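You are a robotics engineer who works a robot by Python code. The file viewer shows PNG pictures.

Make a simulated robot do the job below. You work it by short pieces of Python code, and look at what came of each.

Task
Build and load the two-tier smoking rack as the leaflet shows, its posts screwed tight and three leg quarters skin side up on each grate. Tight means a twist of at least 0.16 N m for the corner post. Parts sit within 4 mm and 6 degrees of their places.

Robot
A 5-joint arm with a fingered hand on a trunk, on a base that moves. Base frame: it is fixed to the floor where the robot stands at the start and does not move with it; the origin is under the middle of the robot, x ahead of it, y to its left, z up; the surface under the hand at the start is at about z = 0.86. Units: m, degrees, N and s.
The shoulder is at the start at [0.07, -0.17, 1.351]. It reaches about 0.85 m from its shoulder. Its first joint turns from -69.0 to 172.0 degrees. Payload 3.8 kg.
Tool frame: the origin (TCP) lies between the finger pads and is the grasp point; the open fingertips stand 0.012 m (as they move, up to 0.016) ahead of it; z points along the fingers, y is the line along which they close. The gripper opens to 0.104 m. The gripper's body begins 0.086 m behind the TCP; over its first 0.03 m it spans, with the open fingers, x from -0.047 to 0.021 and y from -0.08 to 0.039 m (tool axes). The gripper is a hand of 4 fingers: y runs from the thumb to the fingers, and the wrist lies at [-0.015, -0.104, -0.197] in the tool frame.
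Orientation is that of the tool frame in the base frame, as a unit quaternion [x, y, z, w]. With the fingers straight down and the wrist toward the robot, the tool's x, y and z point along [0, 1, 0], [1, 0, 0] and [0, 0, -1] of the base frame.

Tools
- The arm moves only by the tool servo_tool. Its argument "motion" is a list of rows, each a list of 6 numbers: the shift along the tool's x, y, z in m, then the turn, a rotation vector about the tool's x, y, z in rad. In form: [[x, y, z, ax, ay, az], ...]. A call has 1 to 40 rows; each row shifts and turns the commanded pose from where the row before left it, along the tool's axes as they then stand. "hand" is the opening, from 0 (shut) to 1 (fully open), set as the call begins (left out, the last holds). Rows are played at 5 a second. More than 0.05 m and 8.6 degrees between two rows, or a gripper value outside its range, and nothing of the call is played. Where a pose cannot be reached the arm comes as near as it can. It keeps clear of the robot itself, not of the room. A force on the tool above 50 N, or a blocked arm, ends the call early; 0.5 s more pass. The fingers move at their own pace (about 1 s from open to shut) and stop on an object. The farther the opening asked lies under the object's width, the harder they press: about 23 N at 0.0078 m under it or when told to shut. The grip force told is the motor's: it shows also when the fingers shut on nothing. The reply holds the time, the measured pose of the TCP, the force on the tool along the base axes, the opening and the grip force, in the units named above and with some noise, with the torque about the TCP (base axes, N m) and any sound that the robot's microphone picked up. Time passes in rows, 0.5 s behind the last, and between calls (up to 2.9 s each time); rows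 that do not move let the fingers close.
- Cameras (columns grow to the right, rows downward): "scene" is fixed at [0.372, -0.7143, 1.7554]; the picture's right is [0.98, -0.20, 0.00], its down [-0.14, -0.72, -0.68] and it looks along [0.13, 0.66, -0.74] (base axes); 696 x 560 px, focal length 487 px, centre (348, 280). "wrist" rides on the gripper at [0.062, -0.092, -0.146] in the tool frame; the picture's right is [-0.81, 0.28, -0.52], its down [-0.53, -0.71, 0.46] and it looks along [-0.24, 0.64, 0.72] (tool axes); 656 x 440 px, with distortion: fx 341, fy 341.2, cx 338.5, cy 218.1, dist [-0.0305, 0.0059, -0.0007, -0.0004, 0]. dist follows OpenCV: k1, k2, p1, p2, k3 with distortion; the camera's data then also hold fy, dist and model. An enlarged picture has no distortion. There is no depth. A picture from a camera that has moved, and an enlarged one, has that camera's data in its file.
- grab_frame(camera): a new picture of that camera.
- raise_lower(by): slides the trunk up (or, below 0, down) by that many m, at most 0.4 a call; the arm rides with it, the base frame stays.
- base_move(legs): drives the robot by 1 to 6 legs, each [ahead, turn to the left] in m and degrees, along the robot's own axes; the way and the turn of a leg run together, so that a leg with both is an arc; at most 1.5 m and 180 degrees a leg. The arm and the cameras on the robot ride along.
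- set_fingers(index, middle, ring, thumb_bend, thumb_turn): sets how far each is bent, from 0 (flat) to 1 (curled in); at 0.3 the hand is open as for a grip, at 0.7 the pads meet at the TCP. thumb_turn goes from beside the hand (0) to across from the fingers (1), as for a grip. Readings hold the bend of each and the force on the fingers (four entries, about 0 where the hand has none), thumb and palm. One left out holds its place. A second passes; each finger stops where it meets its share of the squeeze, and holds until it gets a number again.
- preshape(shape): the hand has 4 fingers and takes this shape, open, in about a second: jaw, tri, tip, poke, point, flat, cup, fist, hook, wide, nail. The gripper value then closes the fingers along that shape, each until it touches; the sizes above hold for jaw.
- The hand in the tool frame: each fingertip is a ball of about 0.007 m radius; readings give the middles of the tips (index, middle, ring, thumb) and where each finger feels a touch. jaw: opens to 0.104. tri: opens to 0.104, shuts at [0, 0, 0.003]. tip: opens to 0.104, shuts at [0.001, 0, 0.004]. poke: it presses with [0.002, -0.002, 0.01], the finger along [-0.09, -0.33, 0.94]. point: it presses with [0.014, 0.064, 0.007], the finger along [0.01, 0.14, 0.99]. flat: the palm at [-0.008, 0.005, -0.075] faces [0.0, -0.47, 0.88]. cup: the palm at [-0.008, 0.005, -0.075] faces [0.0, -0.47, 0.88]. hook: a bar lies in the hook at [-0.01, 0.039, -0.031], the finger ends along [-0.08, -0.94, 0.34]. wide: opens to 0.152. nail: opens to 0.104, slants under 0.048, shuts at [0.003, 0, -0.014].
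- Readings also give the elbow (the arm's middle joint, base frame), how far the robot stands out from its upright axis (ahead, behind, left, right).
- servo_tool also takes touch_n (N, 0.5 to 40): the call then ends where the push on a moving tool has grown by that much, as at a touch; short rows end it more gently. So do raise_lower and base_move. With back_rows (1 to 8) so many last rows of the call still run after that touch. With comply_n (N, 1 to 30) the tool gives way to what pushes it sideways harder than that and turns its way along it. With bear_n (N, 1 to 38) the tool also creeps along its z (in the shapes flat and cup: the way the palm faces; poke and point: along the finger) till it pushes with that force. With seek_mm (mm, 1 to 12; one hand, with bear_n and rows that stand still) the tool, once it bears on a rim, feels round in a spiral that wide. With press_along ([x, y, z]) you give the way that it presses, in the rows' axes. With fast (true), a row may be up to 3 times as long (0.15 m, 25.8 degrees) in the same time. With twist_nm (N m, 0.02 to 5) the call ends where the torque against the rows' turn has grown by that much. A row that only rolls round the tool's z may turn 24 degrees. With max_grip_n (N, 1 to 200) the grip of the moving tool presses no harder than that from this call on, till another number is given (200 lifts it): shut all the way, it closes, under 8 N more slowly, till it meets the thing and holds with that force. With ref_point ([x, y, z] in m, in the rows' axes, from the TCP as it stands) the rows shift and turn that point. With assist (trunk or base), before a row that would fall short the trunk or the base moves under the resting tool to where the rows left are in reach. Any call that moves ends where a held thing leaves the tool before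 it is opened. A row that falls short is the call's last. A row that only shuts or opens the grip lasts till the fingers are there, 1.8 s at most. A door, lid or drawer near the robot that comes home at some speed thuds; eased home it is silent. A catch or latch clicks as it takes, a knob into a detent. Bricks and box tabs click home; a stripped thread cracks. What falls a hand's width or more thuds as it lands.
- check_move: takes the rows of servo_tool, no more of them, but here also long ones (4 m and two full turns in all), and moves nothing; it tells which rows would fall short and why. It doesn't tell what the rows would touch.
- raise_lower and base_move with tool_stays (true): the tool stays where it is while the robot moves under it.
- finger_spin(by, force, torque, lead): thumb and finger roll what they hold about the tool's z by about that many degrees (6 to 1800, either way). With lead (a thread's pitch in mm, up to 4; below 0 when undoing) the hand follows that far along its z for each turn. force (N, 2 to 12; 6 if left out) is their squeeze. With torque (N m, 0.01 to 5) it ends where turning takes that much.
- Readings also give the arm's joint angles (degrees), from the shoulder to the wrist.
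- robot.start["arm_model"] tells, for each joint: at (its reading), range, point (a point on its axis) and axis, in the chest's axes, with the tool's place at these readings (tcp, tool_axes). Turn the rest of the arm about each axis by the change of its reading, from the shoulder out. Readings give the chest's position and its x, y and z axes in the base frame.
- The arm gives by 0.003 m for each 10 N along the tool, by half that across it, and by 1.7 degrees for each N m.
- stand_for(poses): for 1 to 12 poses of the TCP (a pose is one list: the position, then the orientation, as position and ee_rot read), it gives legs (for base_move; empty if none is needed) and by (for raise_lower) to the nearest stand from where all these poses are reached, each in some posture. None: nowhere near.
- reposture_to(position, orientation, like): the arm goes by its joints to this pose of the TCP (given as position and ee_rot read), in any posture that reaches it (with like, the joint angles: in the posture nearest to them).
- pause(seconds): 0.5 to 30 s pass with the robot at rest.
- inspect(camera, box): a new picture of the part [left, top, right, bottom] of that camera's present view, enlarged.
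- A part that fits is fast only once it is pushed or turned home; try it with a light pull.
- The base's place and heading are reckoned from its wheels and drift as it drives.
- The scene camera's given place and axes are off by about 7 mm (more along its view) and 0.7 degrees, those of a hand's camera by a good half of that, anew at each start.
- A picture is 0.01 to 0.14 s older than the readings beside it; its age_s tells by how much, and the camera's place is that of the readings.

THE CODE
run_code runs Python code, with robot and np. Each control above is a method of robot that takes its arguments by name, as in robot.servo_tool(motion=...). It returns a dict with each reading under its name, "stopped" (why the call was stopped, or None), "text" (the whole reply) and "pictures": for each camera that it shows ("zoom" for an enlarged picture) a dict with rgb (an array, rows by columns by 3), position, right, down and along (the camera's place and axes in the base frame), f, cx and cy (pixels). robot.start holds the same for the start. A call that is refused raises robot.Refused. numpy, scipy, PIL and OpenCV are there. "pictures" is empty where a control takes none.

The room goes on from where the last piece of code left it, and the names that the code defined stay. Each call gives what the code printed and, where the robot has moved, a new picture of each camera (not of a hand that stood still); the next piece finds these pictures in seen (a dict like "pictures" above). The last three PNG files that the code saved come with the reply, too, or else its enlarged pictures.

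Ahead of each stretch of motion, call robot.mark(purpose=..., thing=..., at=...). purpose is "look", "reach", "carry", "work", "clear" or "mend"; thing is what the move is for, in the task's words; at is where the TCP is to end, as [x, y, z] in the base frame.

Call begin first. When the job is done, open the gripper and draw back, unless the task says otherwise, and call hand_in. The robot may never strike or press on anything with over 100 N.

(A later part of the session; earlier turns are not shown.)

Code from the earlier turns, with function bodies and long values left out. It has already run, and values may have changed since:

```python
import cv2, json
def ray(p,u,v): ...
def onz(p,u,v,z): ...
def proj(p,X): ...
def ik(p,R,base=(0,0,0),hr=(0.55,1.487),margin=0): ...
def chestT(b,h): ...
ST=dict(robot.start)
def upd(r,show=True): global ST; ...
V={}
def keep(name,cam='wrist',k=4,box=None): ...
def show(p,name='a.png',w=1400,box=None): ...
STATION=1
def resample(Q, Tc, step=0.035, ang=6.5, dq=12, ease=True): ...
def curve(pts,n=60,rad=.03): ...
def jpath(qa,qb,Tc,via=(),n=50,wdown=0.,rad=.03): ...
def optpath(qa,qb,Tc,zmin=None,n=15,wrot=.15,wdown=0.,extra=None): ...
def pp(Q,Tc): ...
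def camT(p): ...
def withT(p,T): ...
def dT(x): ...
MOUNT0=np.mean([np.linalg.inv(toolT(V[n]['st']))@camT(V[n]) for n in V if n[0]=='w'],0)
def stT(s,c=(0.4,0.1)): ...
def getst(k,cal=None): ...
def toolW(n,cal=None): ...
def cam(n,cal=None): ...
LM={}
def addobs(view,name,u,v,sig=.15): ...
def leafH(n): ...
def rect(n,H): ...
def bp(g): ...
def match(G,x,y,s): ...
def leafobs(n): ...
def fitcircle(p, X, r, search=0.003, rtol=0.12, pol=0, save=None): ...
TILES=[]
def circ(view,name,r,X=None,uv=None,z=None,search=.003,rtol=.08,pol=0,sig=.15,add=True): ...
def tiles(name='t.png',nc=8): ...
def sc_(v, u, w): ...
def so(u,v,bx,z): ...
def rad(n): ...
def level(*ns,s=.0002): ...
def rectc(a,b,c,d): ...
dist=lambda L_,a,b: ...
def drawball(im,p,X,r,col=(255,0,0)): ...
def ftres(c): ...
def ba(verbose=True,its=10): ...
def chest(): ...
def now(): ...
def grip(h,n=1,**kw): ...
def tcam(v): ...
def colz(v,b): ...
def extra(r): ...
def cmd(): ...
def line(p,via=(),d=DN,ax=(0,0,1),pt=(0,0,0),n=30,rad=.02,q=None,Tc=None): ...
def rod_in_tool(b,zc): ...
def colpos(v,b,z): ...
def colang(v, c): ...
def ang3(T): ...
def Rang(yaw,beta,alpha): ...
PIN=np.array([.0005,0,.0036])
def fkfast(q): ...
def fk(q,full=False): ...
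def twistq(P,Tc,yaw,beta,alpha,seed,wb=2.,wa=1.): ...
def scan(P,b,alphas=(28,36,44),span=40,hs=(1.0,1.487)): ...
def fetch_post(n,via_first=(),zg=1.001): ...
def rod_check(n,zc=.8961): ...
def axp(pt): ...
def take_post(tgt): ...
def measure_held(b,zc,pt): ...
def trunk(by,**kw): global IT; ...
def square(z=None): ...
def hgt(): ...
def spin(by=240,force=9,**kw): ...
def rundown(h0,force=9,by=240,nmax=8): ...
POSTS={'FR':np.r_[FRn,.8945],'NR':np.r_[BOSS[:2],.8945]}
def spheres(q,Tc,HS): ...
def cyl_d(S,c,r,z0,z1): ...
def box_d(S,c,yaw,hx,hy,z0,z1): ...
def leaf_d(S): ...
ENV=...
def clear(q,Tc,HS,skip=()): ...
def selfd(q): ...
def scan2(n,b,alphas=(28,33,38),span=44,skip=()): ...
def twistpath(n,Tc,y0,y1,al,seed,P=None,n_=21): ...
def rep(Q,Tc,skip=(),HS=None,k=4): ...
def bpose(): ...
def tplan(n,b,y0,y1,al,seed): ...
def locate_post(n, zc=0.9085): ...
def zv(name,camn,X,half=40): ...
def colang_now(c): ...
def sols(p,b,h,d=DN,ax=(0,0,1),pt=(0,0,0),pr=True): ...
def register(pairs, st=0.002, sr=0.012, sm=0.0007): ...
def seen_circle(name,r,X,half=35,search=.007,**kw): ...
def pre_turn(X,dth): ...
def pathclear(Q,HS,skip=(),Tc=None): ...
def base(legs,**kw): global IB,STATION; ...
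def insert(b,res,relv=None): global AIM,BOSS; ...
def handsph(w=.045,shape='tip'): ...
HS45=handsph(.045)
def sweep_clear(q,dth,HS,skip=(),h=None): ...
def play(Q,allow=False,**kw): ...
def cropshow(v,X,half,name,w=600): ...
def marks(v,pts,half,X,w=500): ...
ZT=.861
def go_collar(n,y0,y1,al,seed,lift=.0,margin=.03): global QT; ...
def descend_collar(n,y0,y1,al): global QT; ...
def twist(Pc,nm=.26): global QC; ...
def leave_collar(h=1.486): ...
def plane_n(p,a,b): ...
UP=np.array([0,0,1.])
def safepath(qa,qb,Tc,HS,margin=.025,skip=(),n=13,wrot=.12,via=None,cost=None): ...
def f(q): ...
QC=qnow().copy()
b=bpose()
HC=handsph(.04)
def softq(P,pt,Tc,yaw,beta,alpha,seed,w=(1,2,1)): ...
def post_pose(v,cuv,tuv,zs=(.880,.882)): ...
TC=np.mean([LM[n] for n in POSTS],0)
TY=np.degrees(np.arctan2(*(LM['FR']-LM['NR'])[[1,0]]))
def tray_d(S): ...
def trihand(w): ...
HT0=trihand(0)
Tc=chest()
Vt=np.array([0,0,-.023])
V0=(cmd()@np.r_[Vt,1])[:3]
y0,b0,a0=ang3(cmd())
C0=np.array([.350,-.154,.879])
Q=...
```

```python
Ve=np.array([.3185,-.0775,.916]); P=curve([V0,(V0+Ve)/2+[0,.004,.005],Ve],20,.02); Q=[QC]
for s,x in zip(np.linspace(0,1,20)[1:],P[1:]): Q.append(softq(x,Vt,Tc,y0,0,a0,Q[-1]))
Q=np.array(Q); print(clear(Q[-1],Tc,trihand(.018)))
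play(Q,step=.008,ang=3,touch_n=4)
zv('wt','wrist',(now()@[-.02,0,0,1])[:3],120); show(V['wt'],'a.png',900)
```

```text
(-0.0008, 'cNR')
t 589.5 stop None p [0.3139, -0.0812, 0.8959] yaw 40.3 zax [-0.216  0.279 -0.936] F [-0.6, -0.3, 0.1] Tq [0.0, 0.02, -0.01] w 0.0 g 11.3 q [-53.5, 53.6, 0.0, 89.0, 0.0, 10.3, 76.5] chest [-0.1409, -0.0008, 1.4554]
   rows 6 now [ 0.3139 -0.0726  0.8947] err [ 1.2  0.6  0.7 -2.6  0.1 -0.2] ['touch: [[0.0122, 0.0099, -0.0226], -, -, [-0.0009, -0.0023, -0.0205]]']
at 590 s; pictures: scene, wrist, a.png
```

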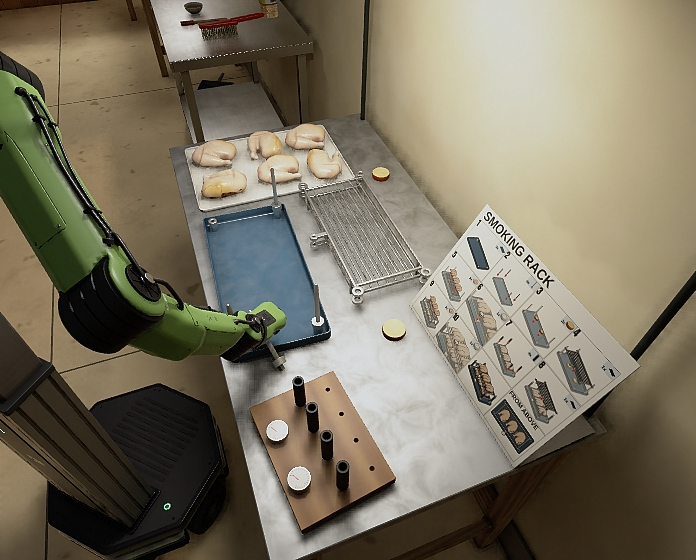

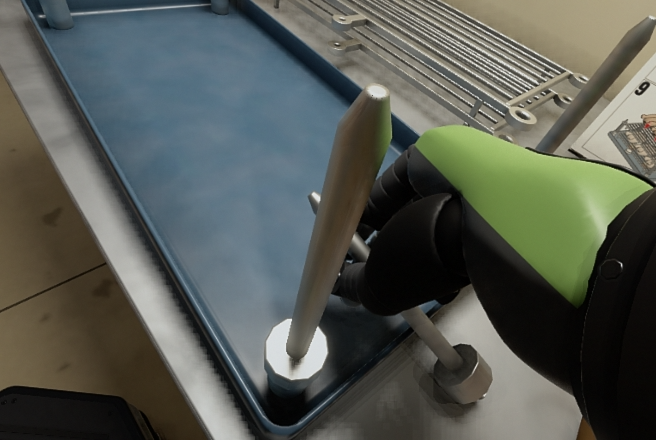

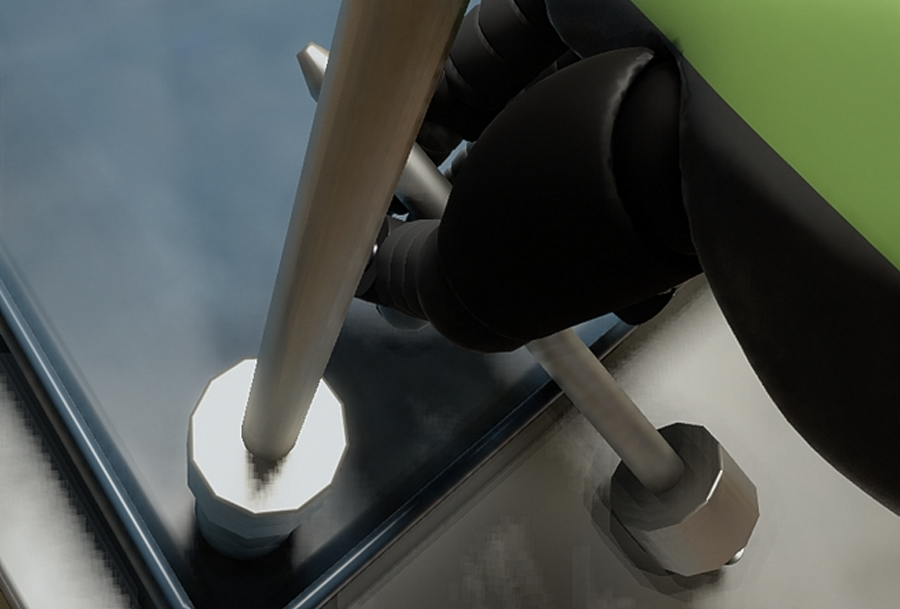

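```python
s=656/900; post_pose('wt',(667*s,473*s),(307*s,49*s),zs=(.877,.879))
zv('s11','scene',np.array([.34,-.13,.90])); show(V['s11'],'b.png',1000)
```

```text
code93:5: RuntimeWarning: invalid value encountered in sqrt
  Cc=onz(p,*cuv,zc); d=ray(p,*tuv); o=p['position']; bq=d@(o-Cc); cq=(o-Cc)@(o-Cc)-.121**2; tp=o+d*(-bq-np.sqrt(bq*bq-cq)); u=(tp-Cc)/.121
0.877 [ 0.3526 -0.1398  0.877 ] [nan nan nan] slope nan heading nan tool [-0.0772 -0.0159 -0.0106] [nan nan nan]
0.879 [ 0.3513 -0.1397  0.879 ] [ 0.3045 -0.0453  0.9385] slope 29.5 heading 116.4 tool [-0.0756 -0.0168 -0.0121] [ 0.0403  0.0118 -0.0314]
at 590 s; pictures: b.png
```

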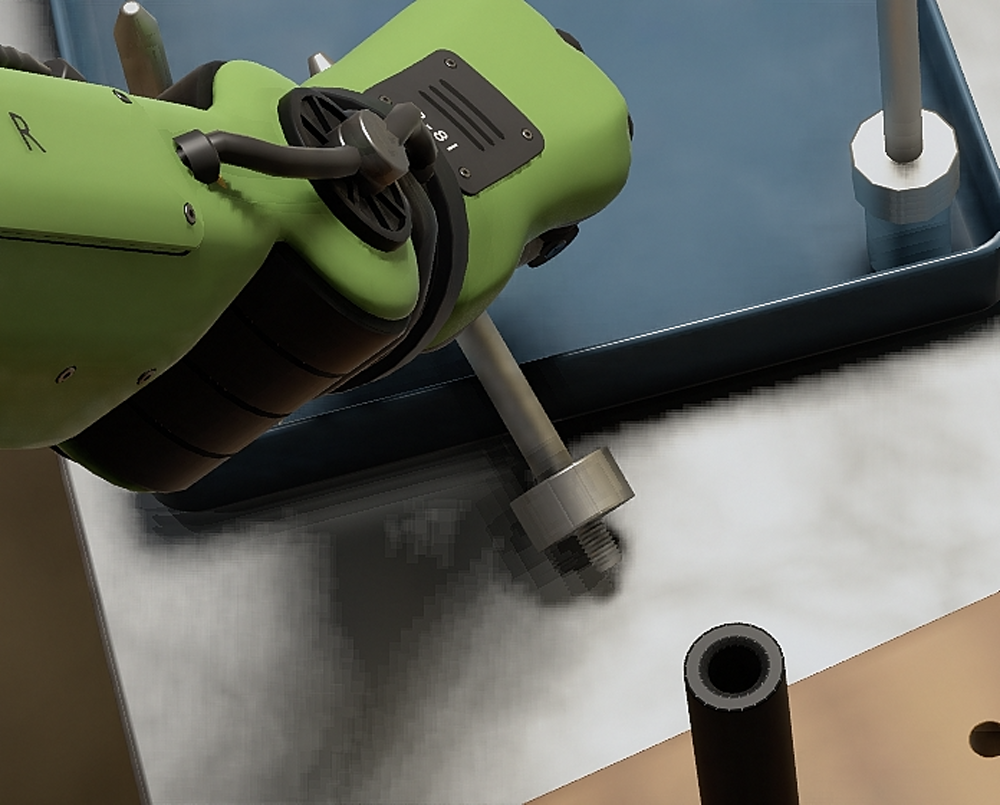

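```python
V0=(cmd()@np.r_[Vt,1])[:3]; y0,b0,a0=ang3(cmd()); Ve=V0+[.0098,-.021,.001]; Q=[QC]
for x in curve([V0,Ve],10)[1:]: Q.append(softq(x,Vt,Tc,y0,0,a0,Q[-1]))
Q=np.array(Q); rep(Q,Tc,HS=HT0,k=9)
play(Q,step=.005,ang=3,touch_n=4)
zv('s11','scene',np.array([.34,-.13,.90])); show(V['s11'],'b.png',1000); zv('wt','wrist',(now()@[-.02,0,0,1])[:3],120); show(V['wt'],'a.png',900)
```

```text
[-53.  53.  89.  10.  76.] [ 0.314 -0.072  0.895] [41.5  1.1 20.7] 13 (0.0071, 'cNR')
   [-55.  56.  86.  14.  79.] [ 0.323 -0.093  0.896] [41.9 -0.1 21. ] 11 (0.0058, 'tray')
t 591.2 stop None p [0.3234, -0.1032, 0.8966] yaw 40.6 zax [-0.235  0.266 -0.935] F [-0.9, 0.1, 0.1] Tq [0.0, 0.02, -0.04] w 0.0 g 13.4 q [-54.6, 55.6, 0.0, 85.4, 0.0, 14.1, 78.7] chest [-0.1409, -0.0007, 1.4553]
   rows 6 now [ 0.3237 -0.0947  0.8949] err [ 2.   0.5 -0.1 -1.4  3.8 -5.7] ['touch: [[0.012, 0.0107, -0.0225], -, -, [0.0001, -0.0007, -0.0204]]']
at 591 s; pictures: scene, wrist, b.png, a.png
```

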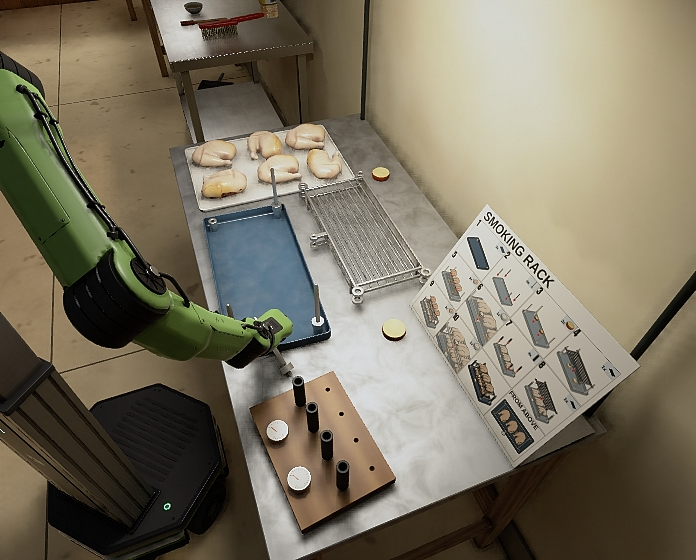

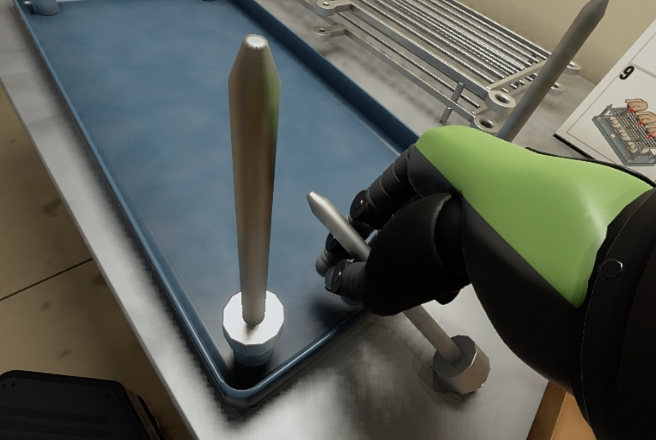

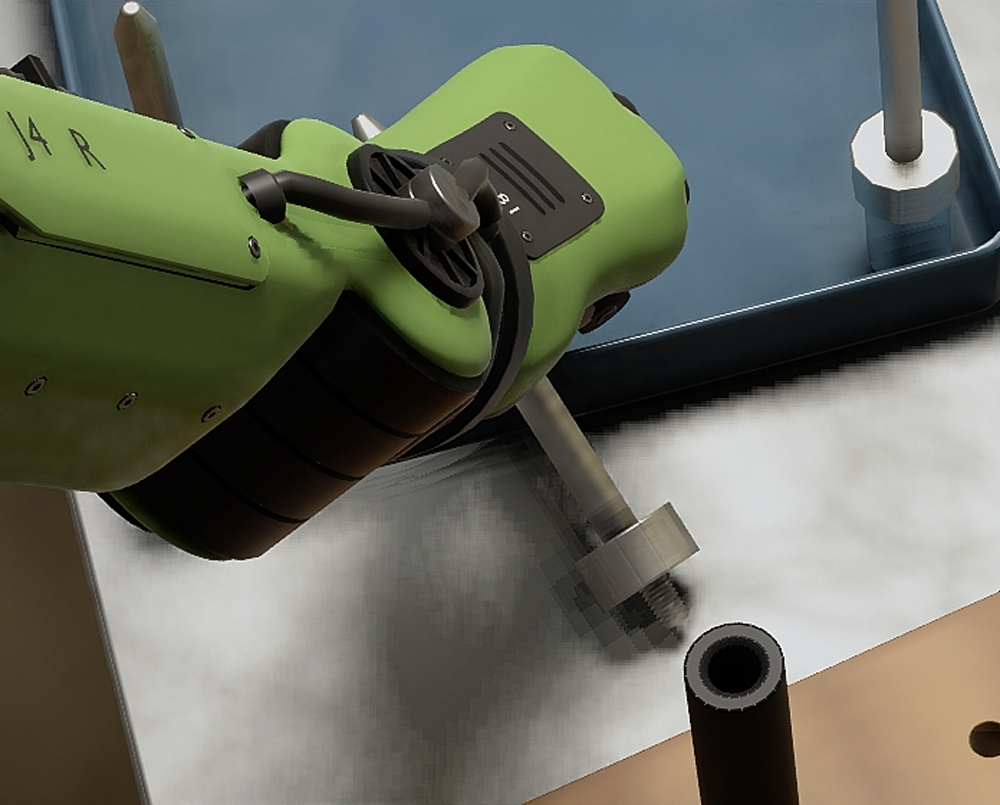

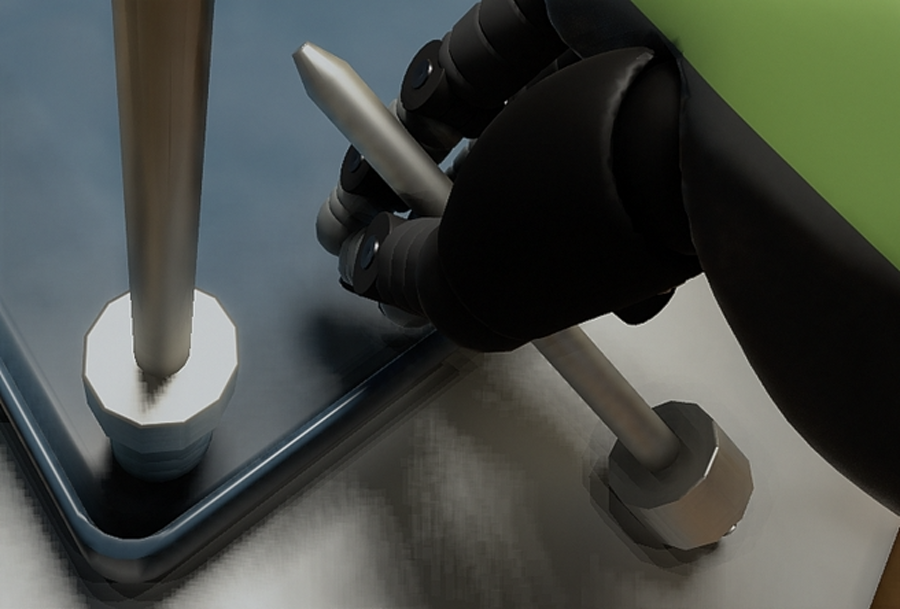

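```python
print(clear(QC,chest(),trihand(.02)))
grip(.19,1)
trunk(1.486-chest()[2,3])
zv('s11','scene',np.array([.34,-.13,.90])); show(V['s11'],'b.png',1000); zv('wt','wrist',(now()@[-.02,0,0.01,1])[:3],120); show(V['wt'],'a.png',900)
```

```text
(-0.0003, 'tray')
t 592.7 stop None p [0.3235, -0.1034, 0.8968] yaw 40.6 zax [-0.235  0.266 -0.935] F [0.4, 0.1, 0.2] Tq [-0.01, 0.01, -0.02] w 0.019 g 0.0 q [-54.7, 55.7, 0.0, 85.4, 0.0, 14.2, 78.7] chest [-0.1408, -0.0007, 1.4554]
    [0.0, 0.0, 0.1, 0.0, 0.0, 0.1] [[0.009, 0.0166, 0.0043], [-0.0087, 0.0173, 0.0047], [-0.0258, -0.0077, -0.0557], [-0.0003, -0.0171, 0.0024]] ['mean force: [0.11, 0.26, -0.14]']
t 593.8 stop None p [0.3226, -0.1024, 0.9266] yaw 41.0 zax [-0.235  0.267 -0.935] F [0.5, 0.5, 0.5] Tq [0.01, -0.03, 0.01] w 0.0194 g 0.1 q [-54.7, 55.7, 0.0, 85.5, 0.0, 14.4, 78.4] chest [-0.1401, -0.0013, 1.4865]
   trunk []
at 594 s; pictures: scene, wrist, b.png, a.png
```

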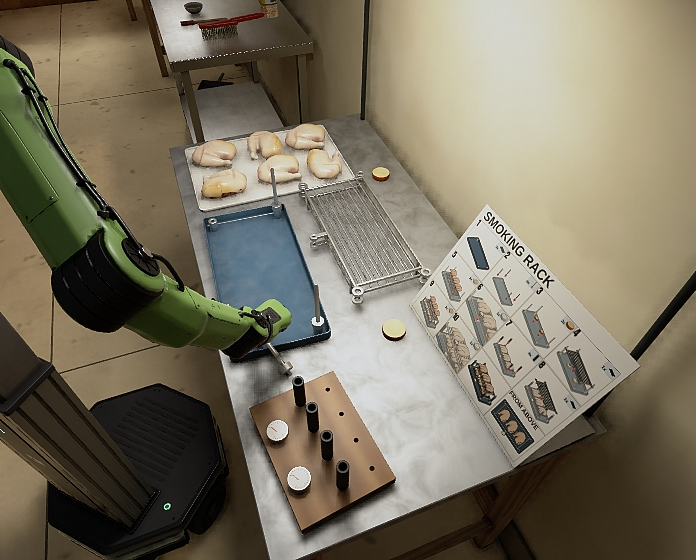

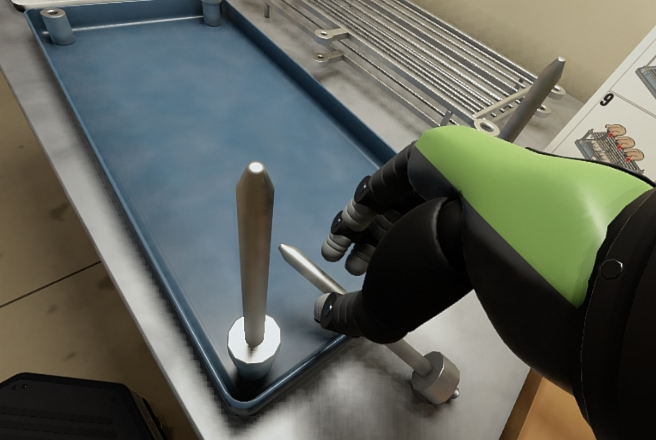

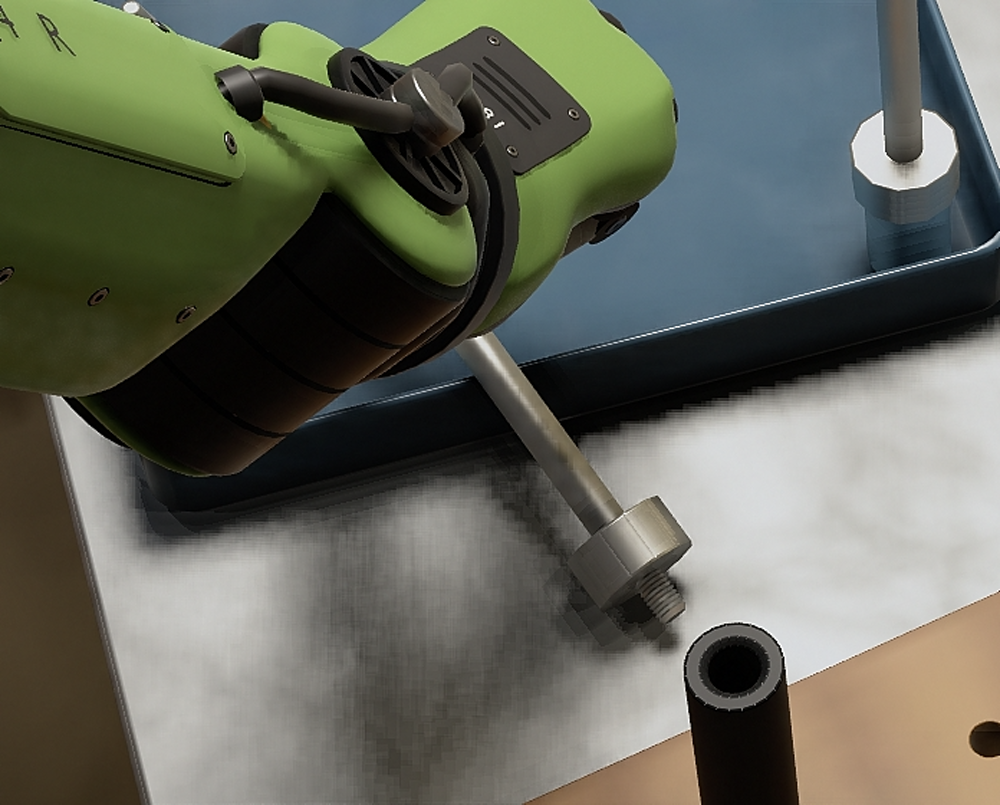

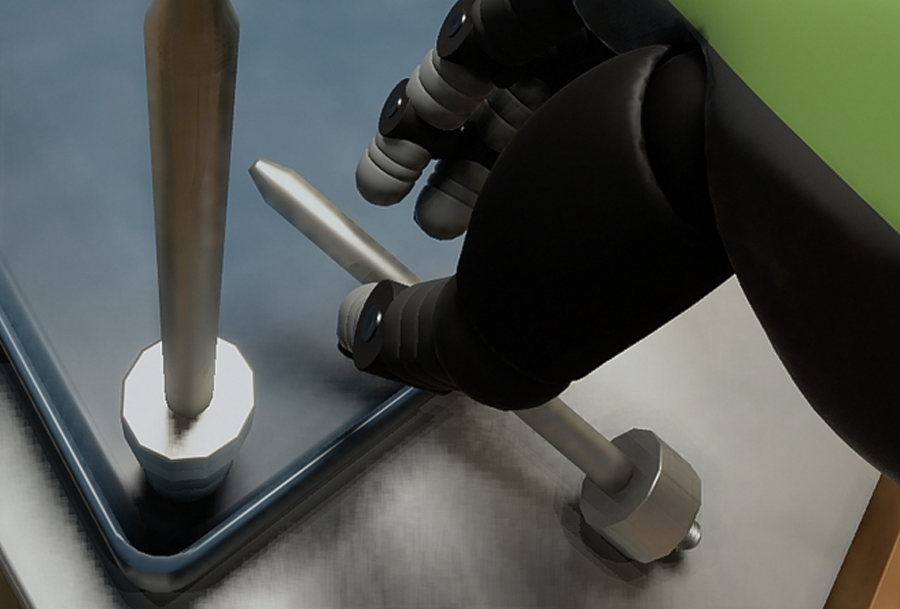

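```python
s=656/900; p=cam('s11'); FC=onz(p,632*.696,553*.696,.8758); Ct=onz(cam('wt'),618*s,470*s,.878); print(FC,Ct)
W0_=np.array([.329,-.116]); nW=np.array([-np.sin(np.radians(TY)),np.cos(np.radians(TY))])
for z in(.910,.914,.918,.922):
    tp=onz(cam('wt'),254*s,166*s,z); u=(tp-Ct); L_=np.linalg.norm(u); u/=L_; t=((W0_-Ct[:2])@nW)/(u[:2]@nW); print(z,tp,round(L_,4),'z at rim',(Ct+t*u)[2].round(4),np.degrees(np.arcsin(u[2])),np.degrees(np.arctan2(u[1],u[0])))
a,b_=onz(p,484*.696,347*.696,.8965),onz(p,605*.696,520*.696,.878); print(np.degrees(np.arctan2(*(a-b_)[[1,0]])))
```

```text
[ 0.3659 -0.1617  0.8758] [ 0.362  -0.1546  0.878 ]
0.91 [ 0.3082 -0.0532  0.91  ] 0.1192 z at rim 0.8906 15.57061133633383 117.92621200526855
0.914 [ 0.3068 -0.0554  0.914 ] 0.1191 z at rim 0.8925 17.599091360884998 119.06783632894988
0.918 [ 0.3055 -0.0577  0.918 ] 0.1191 z at rim 0.8944 19.622619831705414 120.23638513541479
0.922 [ 0.3041 -0.06    0.922 ] 0.1193 z at rim 0.8964 21.63365728313848 121.43181565634953
118.55469431192655
at 594 s; pictures: none, as the robot has not moved
```

```python
FC=np.array([.3657,-.161,.8762]); hd,sl=119.5,19.5; FU=np.array([np.cos(np.radians(hd))*np.cos(np.radians(sl)),np.sin(np.radians(hd))*np.cos(np.radians(sl)),np.sin(np.radians(sl))])
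b=bpose()
for th in(44,41,38,35,32):
    for al in(-12,-16,-20):
        R=Rang(hd-90,0,al)
        for h,q,m in ik(FC-R@PIN,R,(b[0],b[1],th),hr=(1.2,1.47)): print(th,al,round(h,3),q.round(0),round(m),clear(q,chestT((b[0],b[1],th),h),HC,('table','tray')),clear(q,chestT((b[0],b[1],th),h),HC,('table','pNR')))
for th in(50,55,62,70,80):
  for ag in(50,55):
    u=np.array([np.sin(np.radians(ag)),0,-np.cos(np.radians(ag))])
    for q in sols(np.r_[LM['NL'][:2],.9065],(b[0],b[1],th),1.45,d=UP,ax=u,pt=PIN): print('         ',ag,clear(q,chestT((b[0],b[1],th),1.45),handsph(.027)))
```

```text
41 -12 1.428 [-40.  50. 102. -34.  50.] 26 (0.0114, 'pNR') (0.0211, 'tray')
38 -12 1.36 [-48.  68. 115. -41.  66.] 18 (0.0114, 'pNR') (0.0211, 'tray')
38 -16 1.37 [-43.  59. 115. -46.  55.] 23 (0.0102, 'pNR') (0.0197, 'tray')
38 -16 1.432 [-34.  44. 103. -39.  38.] 32 (0.0102, 'pNR') (0.0197, 'tray')
35 -12 1.323 [-51.  80. 121. -44.  77.] 15 (0.0114, 'pNR') (0.0211, 'tray')
35 -16 1.311 [-50.  81. 124. -50.  75.] 16 (0.0102, 'pNR') (0.0197, 'tray')
35 -20 1.296 [-50.  82. 127. -57.  73.] 16 (0.0108, 'pNR') (0.0184, 'tray')
35 -20 1.386 [-33.  47. 112. -49.  36.] 32 (0.0108, 'pNR') (0.0183, 'tray')
32 -12 1.297 [-53.  91. 124. -45.  86.] 13 (0.0114, 'pNR') (0.0211, 'tray')
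32 -16 1.285 [-53.  94. 128. -52.  86.] 13 (0.0102, 'pNR') (0.0197, 'tray')
32 -20 1.271 [-54.  98. 131. -58.  88.] 12 (0.0108, 'pNR') (0.0184, 'tray')
32 -20 1.428 [-26.  36. 103. -44.  21.] 40 (0.0108, 'pNR') (0.0183, 'tray')
     [0.223 0.32  0.906] 50 1.45 [-13.  -7.  90. -18.  55.] m 16 yaw 7
          50 (0.0095, 'tray')
     [0.223 0.32  0.906] 50 1.45 [-14.  -7.  87. -11.  59.] m 16 yaw 5
          55 (0.0094, 'tray')
     [0.223 0.32  0.906] 55 1.45 [-15.  -2.  92. -18.  61.] m 21 yaw 10
          50 (0.0095, 'tray')
     [0.223 0.32  0.906] 55 1.45 [-15.  -2.  89. -11.  65.] m 21 yaw 8
          55 (0.0094, 'tray')
     [0.223 0.32  0.906] 62 1.45 [-18.   6.  94. -17.  70.] m 29 yaw 15
          50 (0.0095, 'tray')
     [0.223 0.32  0.906] 62 1.45 [-18.   6.  91. -10.  74.] m 29 yaw 14
          55 (0.0094, 'tray')
     [0.223 0.32  0.906] 70 1.45 [-22.  16.  95. -14.  80.] m 39 yaw 22
          50 (0.0095, 'tray')
     [0.223 0.32  0.906] 70 1.45 [-22.  16.  92.  -7.  84.] m 39 yaw 21
          55 (0.0094, 'tray')
     [0.223 0.32  0.906] 80 1.45 [-30.  29.  93.  -4.  92.] m 36 yaw 34
          50 (0.0095, 'tray')
     [0.223 0.32  0.906] 80 1.45 [-29.  28.  89.   3.  95.] m 37 yaw 34
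          55 (0.0094, 'tray')
at 594 s; pictures: none, as the robot has not moved
```

```python
ENV['fallen']=lambda S:np.min([np.linalg.norm(S[:,:3]-(FC+s*FU),axis=1)-S[:,3]-(.015 if s<.01 else .005) for s in np.linspace(0,.128,9)],axis=0)
b38=(b[0],b[1],38); qP=softq(FC,PIN,chestT(b38,1.40),32,0,-16,np.array([-38.,50,110,-42,45])); print(qP,ang3(chestT(b38,1.4)@fk(qP)),clear(qP,chestT(b38,1.4),HC,('table','fallen')))
dth=38-b[2]; Q=safepath(QC,qP,chest(),HS45,margin=.03,n=13); print(sweep_clear(qP,dth,HS45),clear(QC,chest(),handsph(.104)))
assert pathclear(Q,HS45)[0]>.008 and sweep_clear(qP,dth,HS45)[0]>.012
robot.mark(purpose='mend',thing='corner post',at=FC.tolist())
upd(robot.preshape(shape='tip'))
play(Q,step=.03,ang=7,hand=.42)
base([[0,dth]])
zv('wt','wrist',(now()@[0,0,0.06,1])[:3],120); show(V['wt'],'a.png',900); zv('s11','scene',np.array([.34,-.13,.90])); show(V['s11'],'b.png',1000)
```

```text
[-38.8534  51.2915 108.8086 -40.6107  44.1073] (np.float64(31.881755405960035), np.float64(0.2424733751135683), np.float64(-16.488711200339996)) (0.015, 'pNR')
   path clearance (0.0151, 'cNR') margin 8
(0.0086, 'pFR') (0.0187, 'cNR')
Traceback (most recent call last):
  File "code101", line 5, in <module>
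    assert pathclear(Q,HS45)[0]>.008 and sweep_clear(qP,dth,HS45)[0]>.012
           ^^^^^^^^^^^^^^^^^^^^^^^^^^^^^^^^^^^^^^^^^^^^^^^^^^^^^^^^^^^^^^
AssertionError
at 594 s; pictures: none, as the robot has not moved
```

```python
qM=softq(FC+[0,0,.18],PIN,chestT(b38,1.486),25,0,-8,qP); print(qM,ang3(chestT(b38,1.486)@fk(qM)))
Q=safepath(QC,qM,chest(),HS45,margin=.03,n=13); print(sweep_clear(qM,dth,HS45))
assert pathclear(Q,HS45)[0]>.008 and sweep_clear(qM,dth,HS45)[0]>.015
robot.mark(purpose='mend',thing='corner post',at=FC.tolist())
upd(robot.preshape(shape='tip'))
play(Q,step=.035,ang=7,hand=.42)
base([[0,dth]])
qP=softq(FC,PIN,chestT(bpose(),1.40),32,0,-16,qP); Q=safepath(QC,qP,chest(),HS45,margin=.025,n=9); assert pathclear(Q,HS45)[0]>.012
play(Q,step=.03)
zv('wt','wrist',(now()@[0,0,0.05,1])[:3],120); show(V['wt'],'a.png',900); zv('s11','scene',np.array([.34,-.13,.90])); show(V['s11'],'b.png',1000)
```

```text
[-56.458   88.2386 126.472  -60.5598  93.3229] (np.float64(19.801086734495982), np.float64(-0.37845386123894104), np.float64(-16.985860604881346))
   path clearance (0.0151, 'cNR') margin 6
(0.0355, 'pFR')
t 594.7 stop None p [0.3226, -0.1022, 0.9268] yaw 41.0 zax [-0.235  0.267 -0.935] F [0.0, 0.1, -0.9] Tq [-0.01, 0.0, 0.04] w 0.0954 g 0.1 q [-54.7, 55.7, 0.0, 85.5, 0.0, 14.4, 78.4] chest [-0.1403, -0.0011, 1.4865]
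t 597.0 stop None p [0.3921, -0.0133, 1.0594] yaw 36.1 zax [ 0.167 -0.238 -0.957] F [0.1, 0.5, 0.8] Tq [-0.04, -0.04, -0.01] w 0.0439 g 0.1 q [-56.5, 88.5, 0.0, 126.4, 0.0, -60.4, 93.4] chest [-0.1405, -0.0009, 1.4874]
   rows 8 now [ 0.3904 -0.0034  1.0607] err [ 0.  -0.9  0.6  1.1  0.6  3.4] []
t 598.6 stop None p [0.3642, -0.1682, 1.0611] yaw 19.0 zax [ 0.088 -0.279 -0.956] F [-0.3, 0.8, 0.3] Tq [0.01, 0.0, 0.0] w 0.0439 g 0.0 q [-56.5, 88.5, 0.0, 126.4, 0.0, -60.3, 93.4] chest [-0.1389, -0.0002, 1.4869]
   base [-0.14   -0.0011 37.7414] []
   path clearance (0.0446, 'pNR') margin 10
t 600.1 stop None p [0.3626, -0.1671, 0.9646] yaw 31.0 zax [ 0.151 -0.244 -0.958] F [-0.3, 0.3, 0.0] Tq [0.0, -0.03, -0.01] w 0.0439 g 0.1 q [-38.6, 50.7, 0.0, 108.9, 0.0, -40.9, 43.2] chest [-0.1393, -0.0007, 1.4869]
   rows 6 now [ 0.3643 -0.1613  0.9656] err [-0.2  1.  -0.8 -2.   1.7  0.5] []
at 600 s; pictures: scene, wrist, a.png, b.png
```

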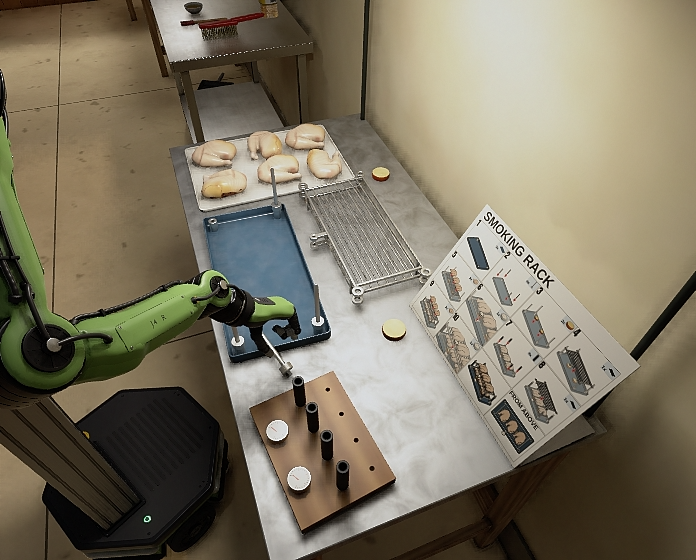

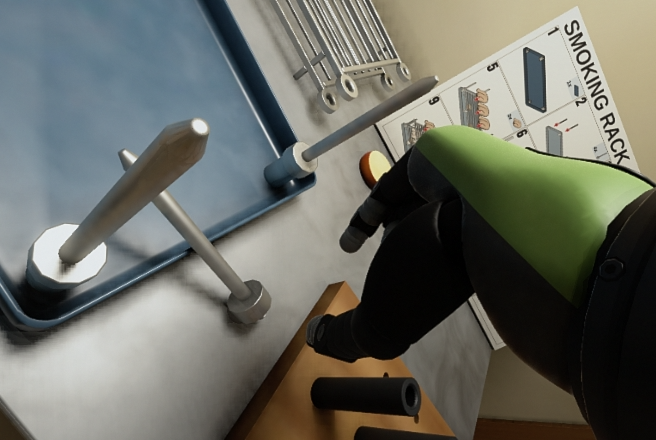

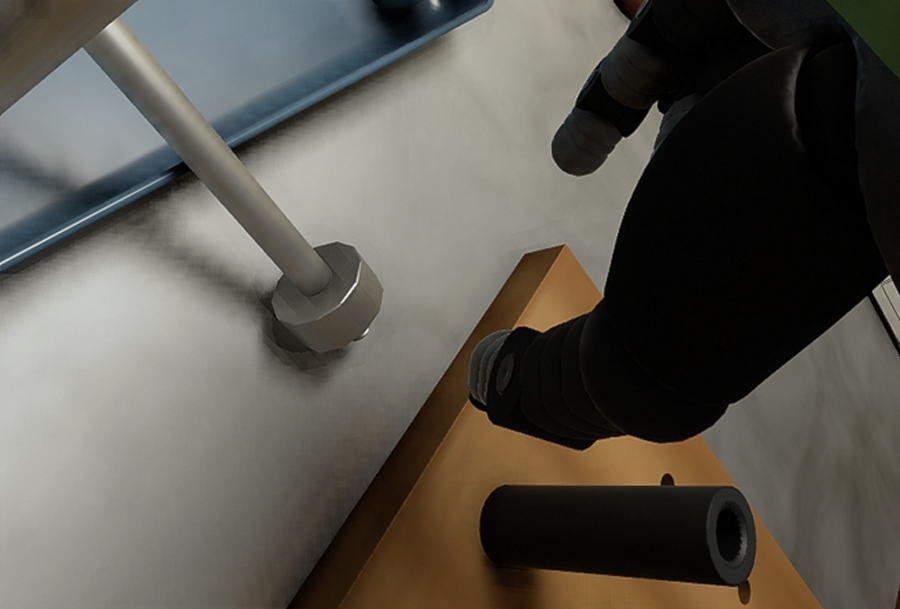

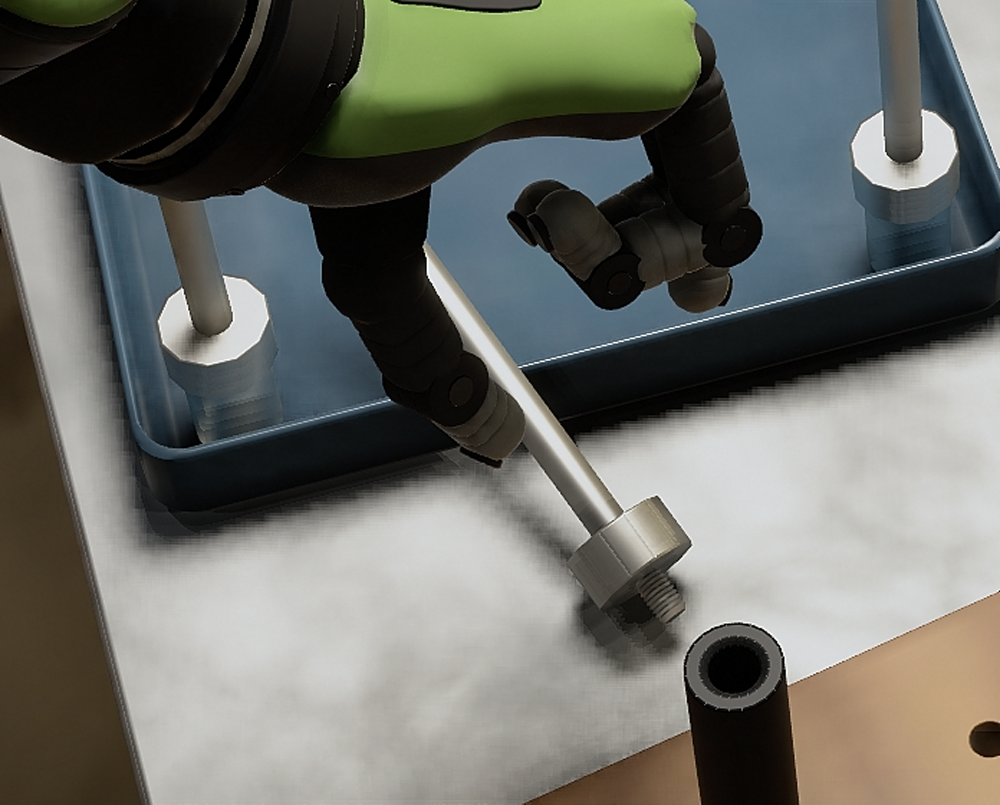

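```python
import inspect as _i
print(ST['text'] if 'text' in ST else ST)
print(FC,FU,now()[:3,3],ang3(now()),bpose(),chest()[2,3],STATION)
from PIL import Image
p=keep('wa','wrist',2); Image.fromarray(p['rgb']).save('a.png')
p=keep('sa','scene',2); Image.fromarray(p['rgb']).save('b.png')
```

```text
clock: 600.1
position: [0.3626, -0.1671, 0.9646]
ee_rot: [0.487, 0.861, -0.07, 0.127]
force: [-0.3, 0.3, 0.0]
wrist_torque: [0.0, -0.03, -0.01]
width: 0.0439
grasp_force: 0.1
shape: tip
bend: [0.53, 0.93, 0.95, 0.52, 1.0]
finger forces: [0.1, 0.0, 0.1, 0.0, 0.1, 0.1]
fingertips: [[0.0002, 0.0286, 0.0046], [-0.0097, -0.0046, -0.0476], [-0.0258, -0.0077, -0.0557], [-0.0004, -0.0294, 0.0029]]
joint angles: [-38.6, 50.7, 0.0, 108.9, 0.0, -40.9, 43.2]
elbow: [0.0872, -0.3685, 1.3014]
joints allow a turn about the tool's z of: [0.0, 0.0]
trunk travel left (down, up): [-0.94, 0.0]
robot x, y, heading: [-0.1387, -0.0021, 37.0]
stands out: [0.355, 0.272, 0.309, 0.507]
chest position: [-0.1393, -0.0007, 1.4869]
chest axes: [[0.7989, 0.6015, -0.0001], [-0.6015, 0.7989, 0.0001], [0.0002, 0.0, 1.0]]
[ 0.3657 -0.161   0.8762] [-0.4642  0.8204  0.3338] [ 0.3643 -0.1613  0.9656] (np.float64(31.855098675428827), np.float64(0.1176265835859568), np.float64(-16.65460774138946)) (np.float64(-0.14042429767077097), np.float64(-0.0015731725411221877), np.float64(37.77004565135348)) 1.4868400000000002 7
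at 600 s; pictures: a.png, b.png
```

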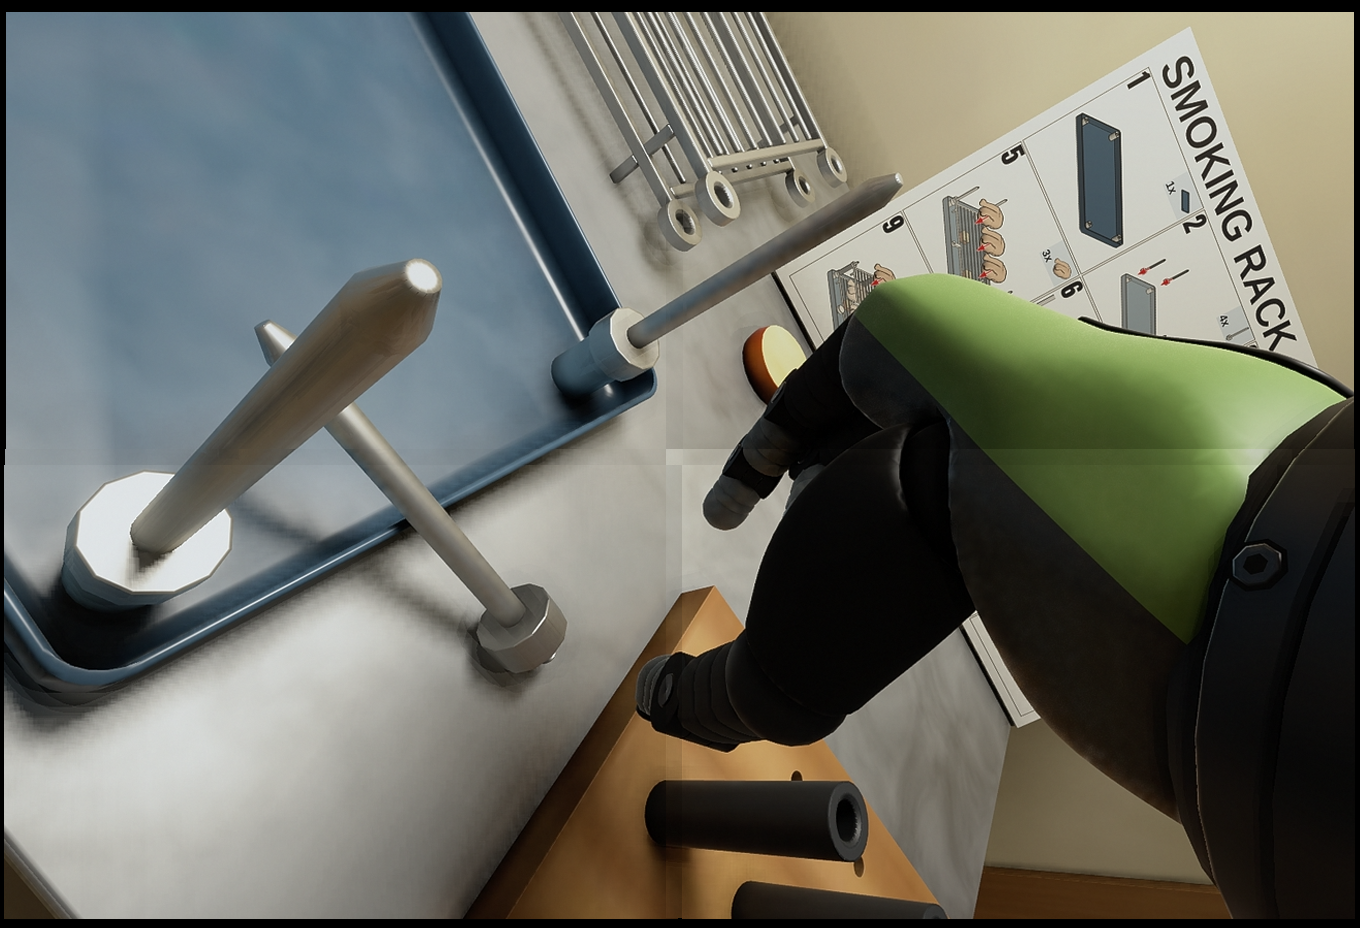

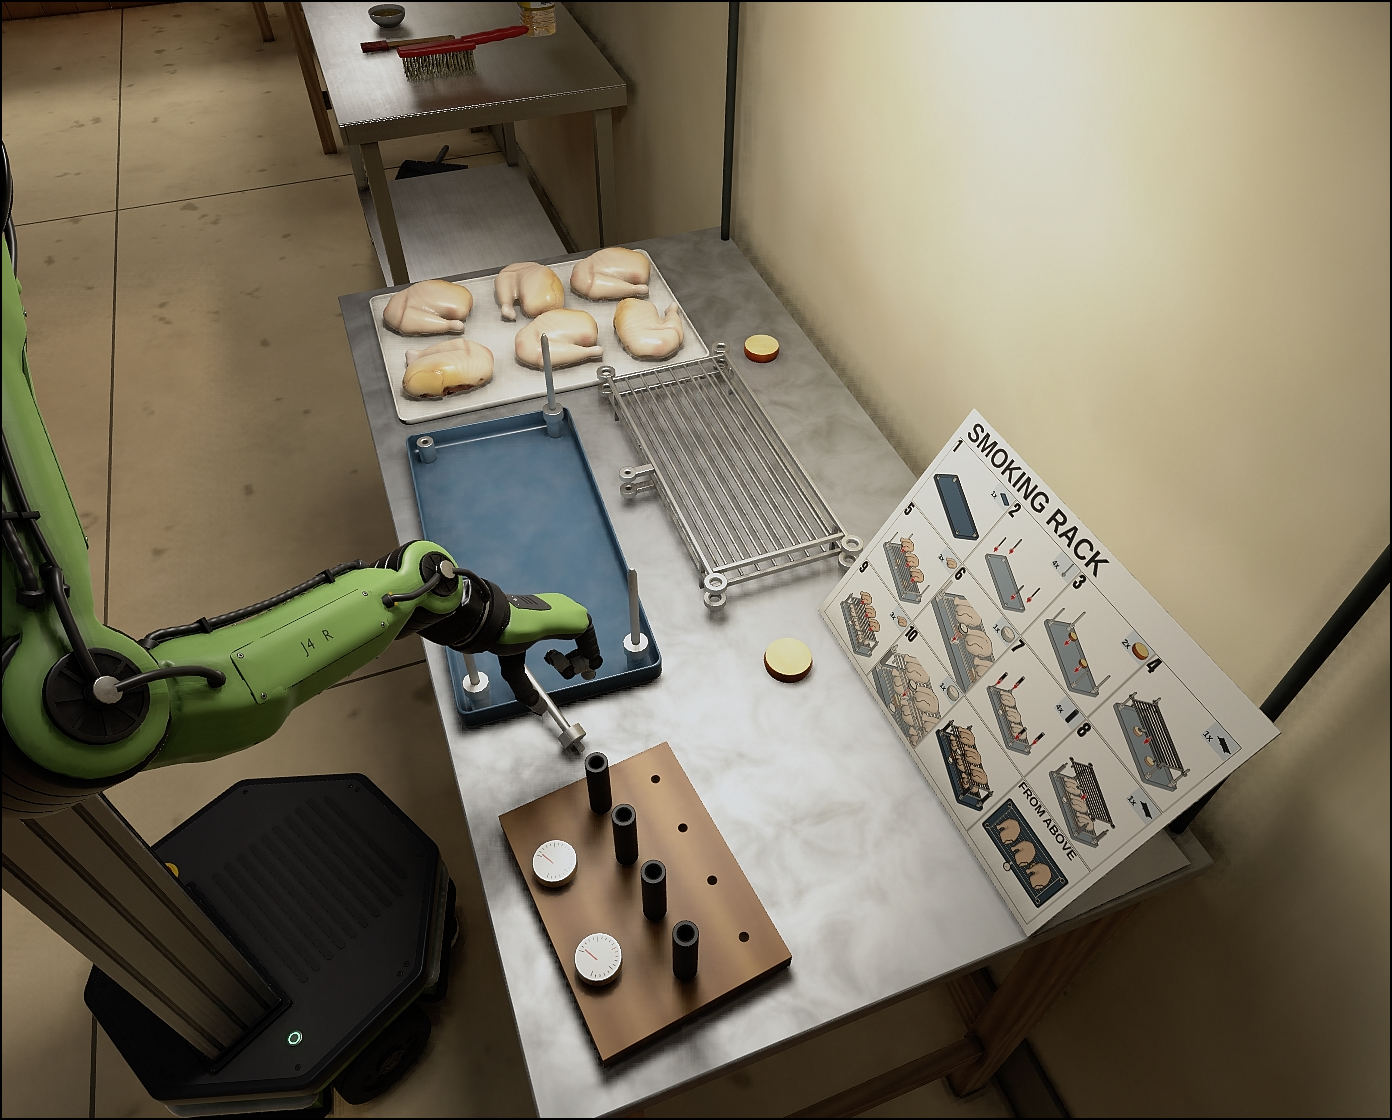

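```python
TILES.clear()
prs=[]
for n in ['NR','FR']:
    X=np.r_[POSTS[n][:2],.9085]; c=seen_circle('held',.0133,X); print(n,c,X); prs.append((X,c))
tiles()
zv('wt','wrist',FC,50); p=cam('wt'); im=p['rgb'].copy()
def drawcyl(im,p,c,u,r,col):
    a=np.cross(u,[0,0,1.]); a/=np.linalg.norm(a); b=np.cross(u,a)
    P=np.array([c+r*(np.cos(t)*a+np.sin(t)*b) for t in np.linspace(0,2*np.pi,60)]); uv=proj(p,P)
    cv2.polylines(im,[np.round(uv*16).astype(np.int32)],True,col,1,cv2.LINE_AA,4)
for s in(-.007,.007): drawcyl(im,p,FC+s*FU,FU,.0133,(0,255,0))
drawcyl(im,p,FC+.007*FU,FU,.005,(255,0,0));drawcyl(im,p,FC+.05*FU,FU,.005,(255,0,0))
Image.fromarray(im).save('a.png')
zv('s11','scene',FC,30); p=cam('s11'); im=p['rgb'].copy()
for s in(-.007,.007): drawcyl(im,p,FC+s*FU,FU,.0133,(0,255,0))
drawcyl(im,p,FC+.007*FU,FU,.005,(255,0,0));drawcyl(im,p,FC+.05*FU,FU,.005,(255,0,0))
Image.fromarray(im).save('b.png')
```

```text
NR [ 0.2729 -0.0983  0.9085] [ 0.2733 -0.0968  0.9085]
FR [ 0.4466 -0.0774  0.9085] [ 0.4478 -0.076   0.9085]
at 600 s; pictures: t.png, a.png, b.png
```

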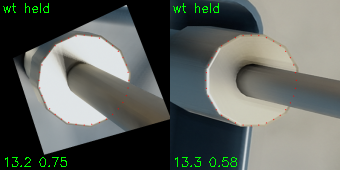

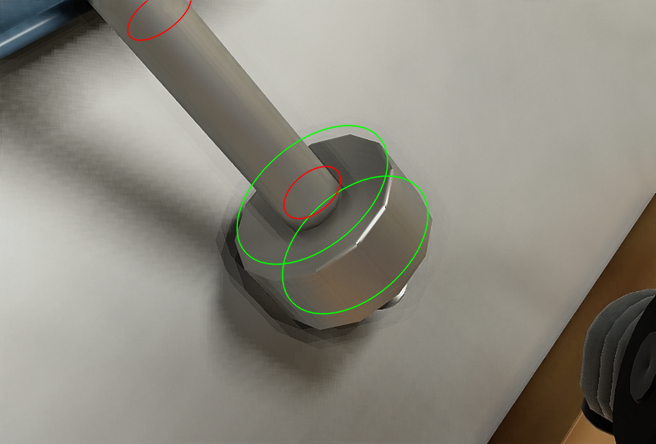

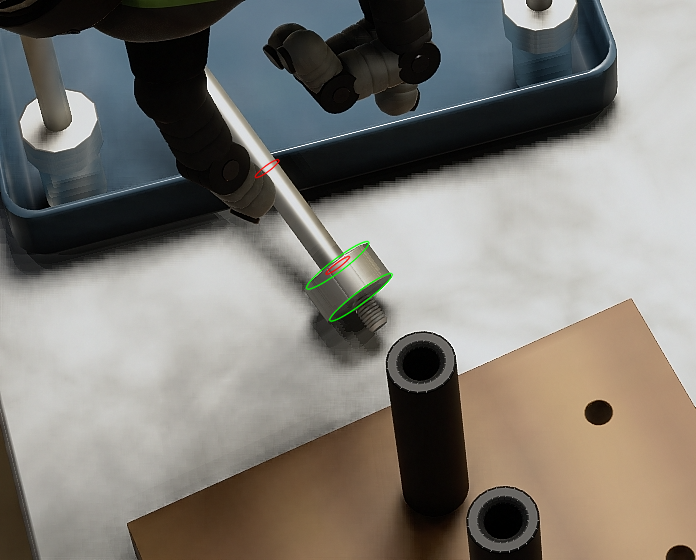

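```python
register(prs)
zv('wt','wrist',FC,50); p=cam('wt'); im=p['rgb'].copy()
for s in(-.007,.007): drawcyl(im,p,FC+s*FU,FU,.0133,(0,255,0))
drawcyl(im,p,FC+.007*FU,FU,.005,(255,0,0));drawcyl(im,p,FC+.05*FU,FU,.005,(255,0,0))
Image.fromarray(im).save('a.png')
P=(cmd()@np.r_[PIN,1])[:3]; print('pin',P,'now',(now()@np.r_[PIN,1])[:3],'FC',FC, cmd()[:3,:3].T@(FC-P+[0,0,P[2]-FC[2]]))
b=bpose()
for h in np.linspace(1.487,1.487-(P[2]-FC[2]),6): print(round(h,3),clear(QC,chestT(b,h),HS45,('table','fallen','tray')),{k:round(float(ENV[k](spheres(QC,chestT(b,h),HS45)).min()),4) for k in['pNR','sl1','tray','board','table']})
print(HS45)
```

```text
registered [0.63 0.62 0.09] res [array([ 0.4, -0.2]), array([-0.5,  0.1])] base [-0.1398 -0.001  37.8627]
pin [ 0.3659 -0.16    0.9626] now [ 0.3655 -0.1603  0.962 ] FC [ 0.3657 -0.161   0.8762] [-0.0007 -0.0007  0.0002]
1.487 (0.044, 'pNR') {'pNR': 0.044, 'sl1': 0.0664, 'tray': 0.0768, 'board': 0.086, 'table': 0.0944}
1.47 (0.0309, 'pNR') {'pNR': 0.0309, 'sl1': 0.0664, 'tray': 0.062, 'board': 0.0718, 'table': 0.0772}
1.452 (0.0205, 'pNR') {'pNR': 0.0205, 'sl1': 0.0657, 'tray': 0.0487, 'board': 0.0589, 'table': 0.0599}
1.435 (0.0148, 'pNR') {'pNR': 0.0148, 'sl1': 0.0615, 'tray': 0.0382, 'board': 0.0485, 'table': 0.0426}
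1.418 (0.0143, 'pNR') {'pNR': 0.0143, 'sl1': 0.0606, 'tray': 0.0249, 'board': 0.042, 'table': 0.0253}
1.401 (0.0143, 'pNR') {'pNR': 0.0143, 'sl1': 0.0606, 'tray': 0.0162, 'board': 0.0408, 'table': 0.0081}
[[ 0.      0.0295  0.003   0.008 ]
 [ 0.     -0.0295  0.003   0.008 ]
 [ 0.004   0.0415 -0.018   0.011 ]
 [ 0.008   0.0515 -0.042   0.012 ]
 [ 0.01    0.045  -0.07    0.013 ]
 [ 0.     -0.0395 -0.018   0.012 ]
 [ 0.     -0.0435 -0.04    0.013 ]
 [ 0.002  -0.045  -0.07    0.018 ]
 [ 0.004  -0.055  -0.095   0.02  ]
 [-0.01    0.02   -0.035   0.012 ]
 [-0.028   0.02   -0.04    0.012 ]
 [-0.01    0.042  -0.045   0.012 ]
 [-0.03    0.04   -0.05    0.012 ]
 [-0.009  -0.003  -0.047   0.009 ]
 [-0.026  -0.006  -0.054   0.009 ]
 [-0.028   0.022  -0.085   0.02  ]
 [-0.028  -0.005  -0.1     0.021 ]
 [-0.028  -0.03   -0.115   0.022 ]
 [ 0.004   0.022  -0.085   0.02  ]
 [ 0.004  -0.005  -0.1     0.021 ]
 [ 0.004  -0.03   -0.115   0.022 ]
 [-0.015  -0.054  -0.13    0.04  ]
 [-0.015  -0.076  -0.16    0.045 ]
 [-0.015  -0.104  -0.197   0.052 ]
 [ 0.062  -0.092  -0.146   0.028 ]
 [ 0.045  -0.092  -0.16    0.018 ]]
at 600 s; pictures: a.png
```

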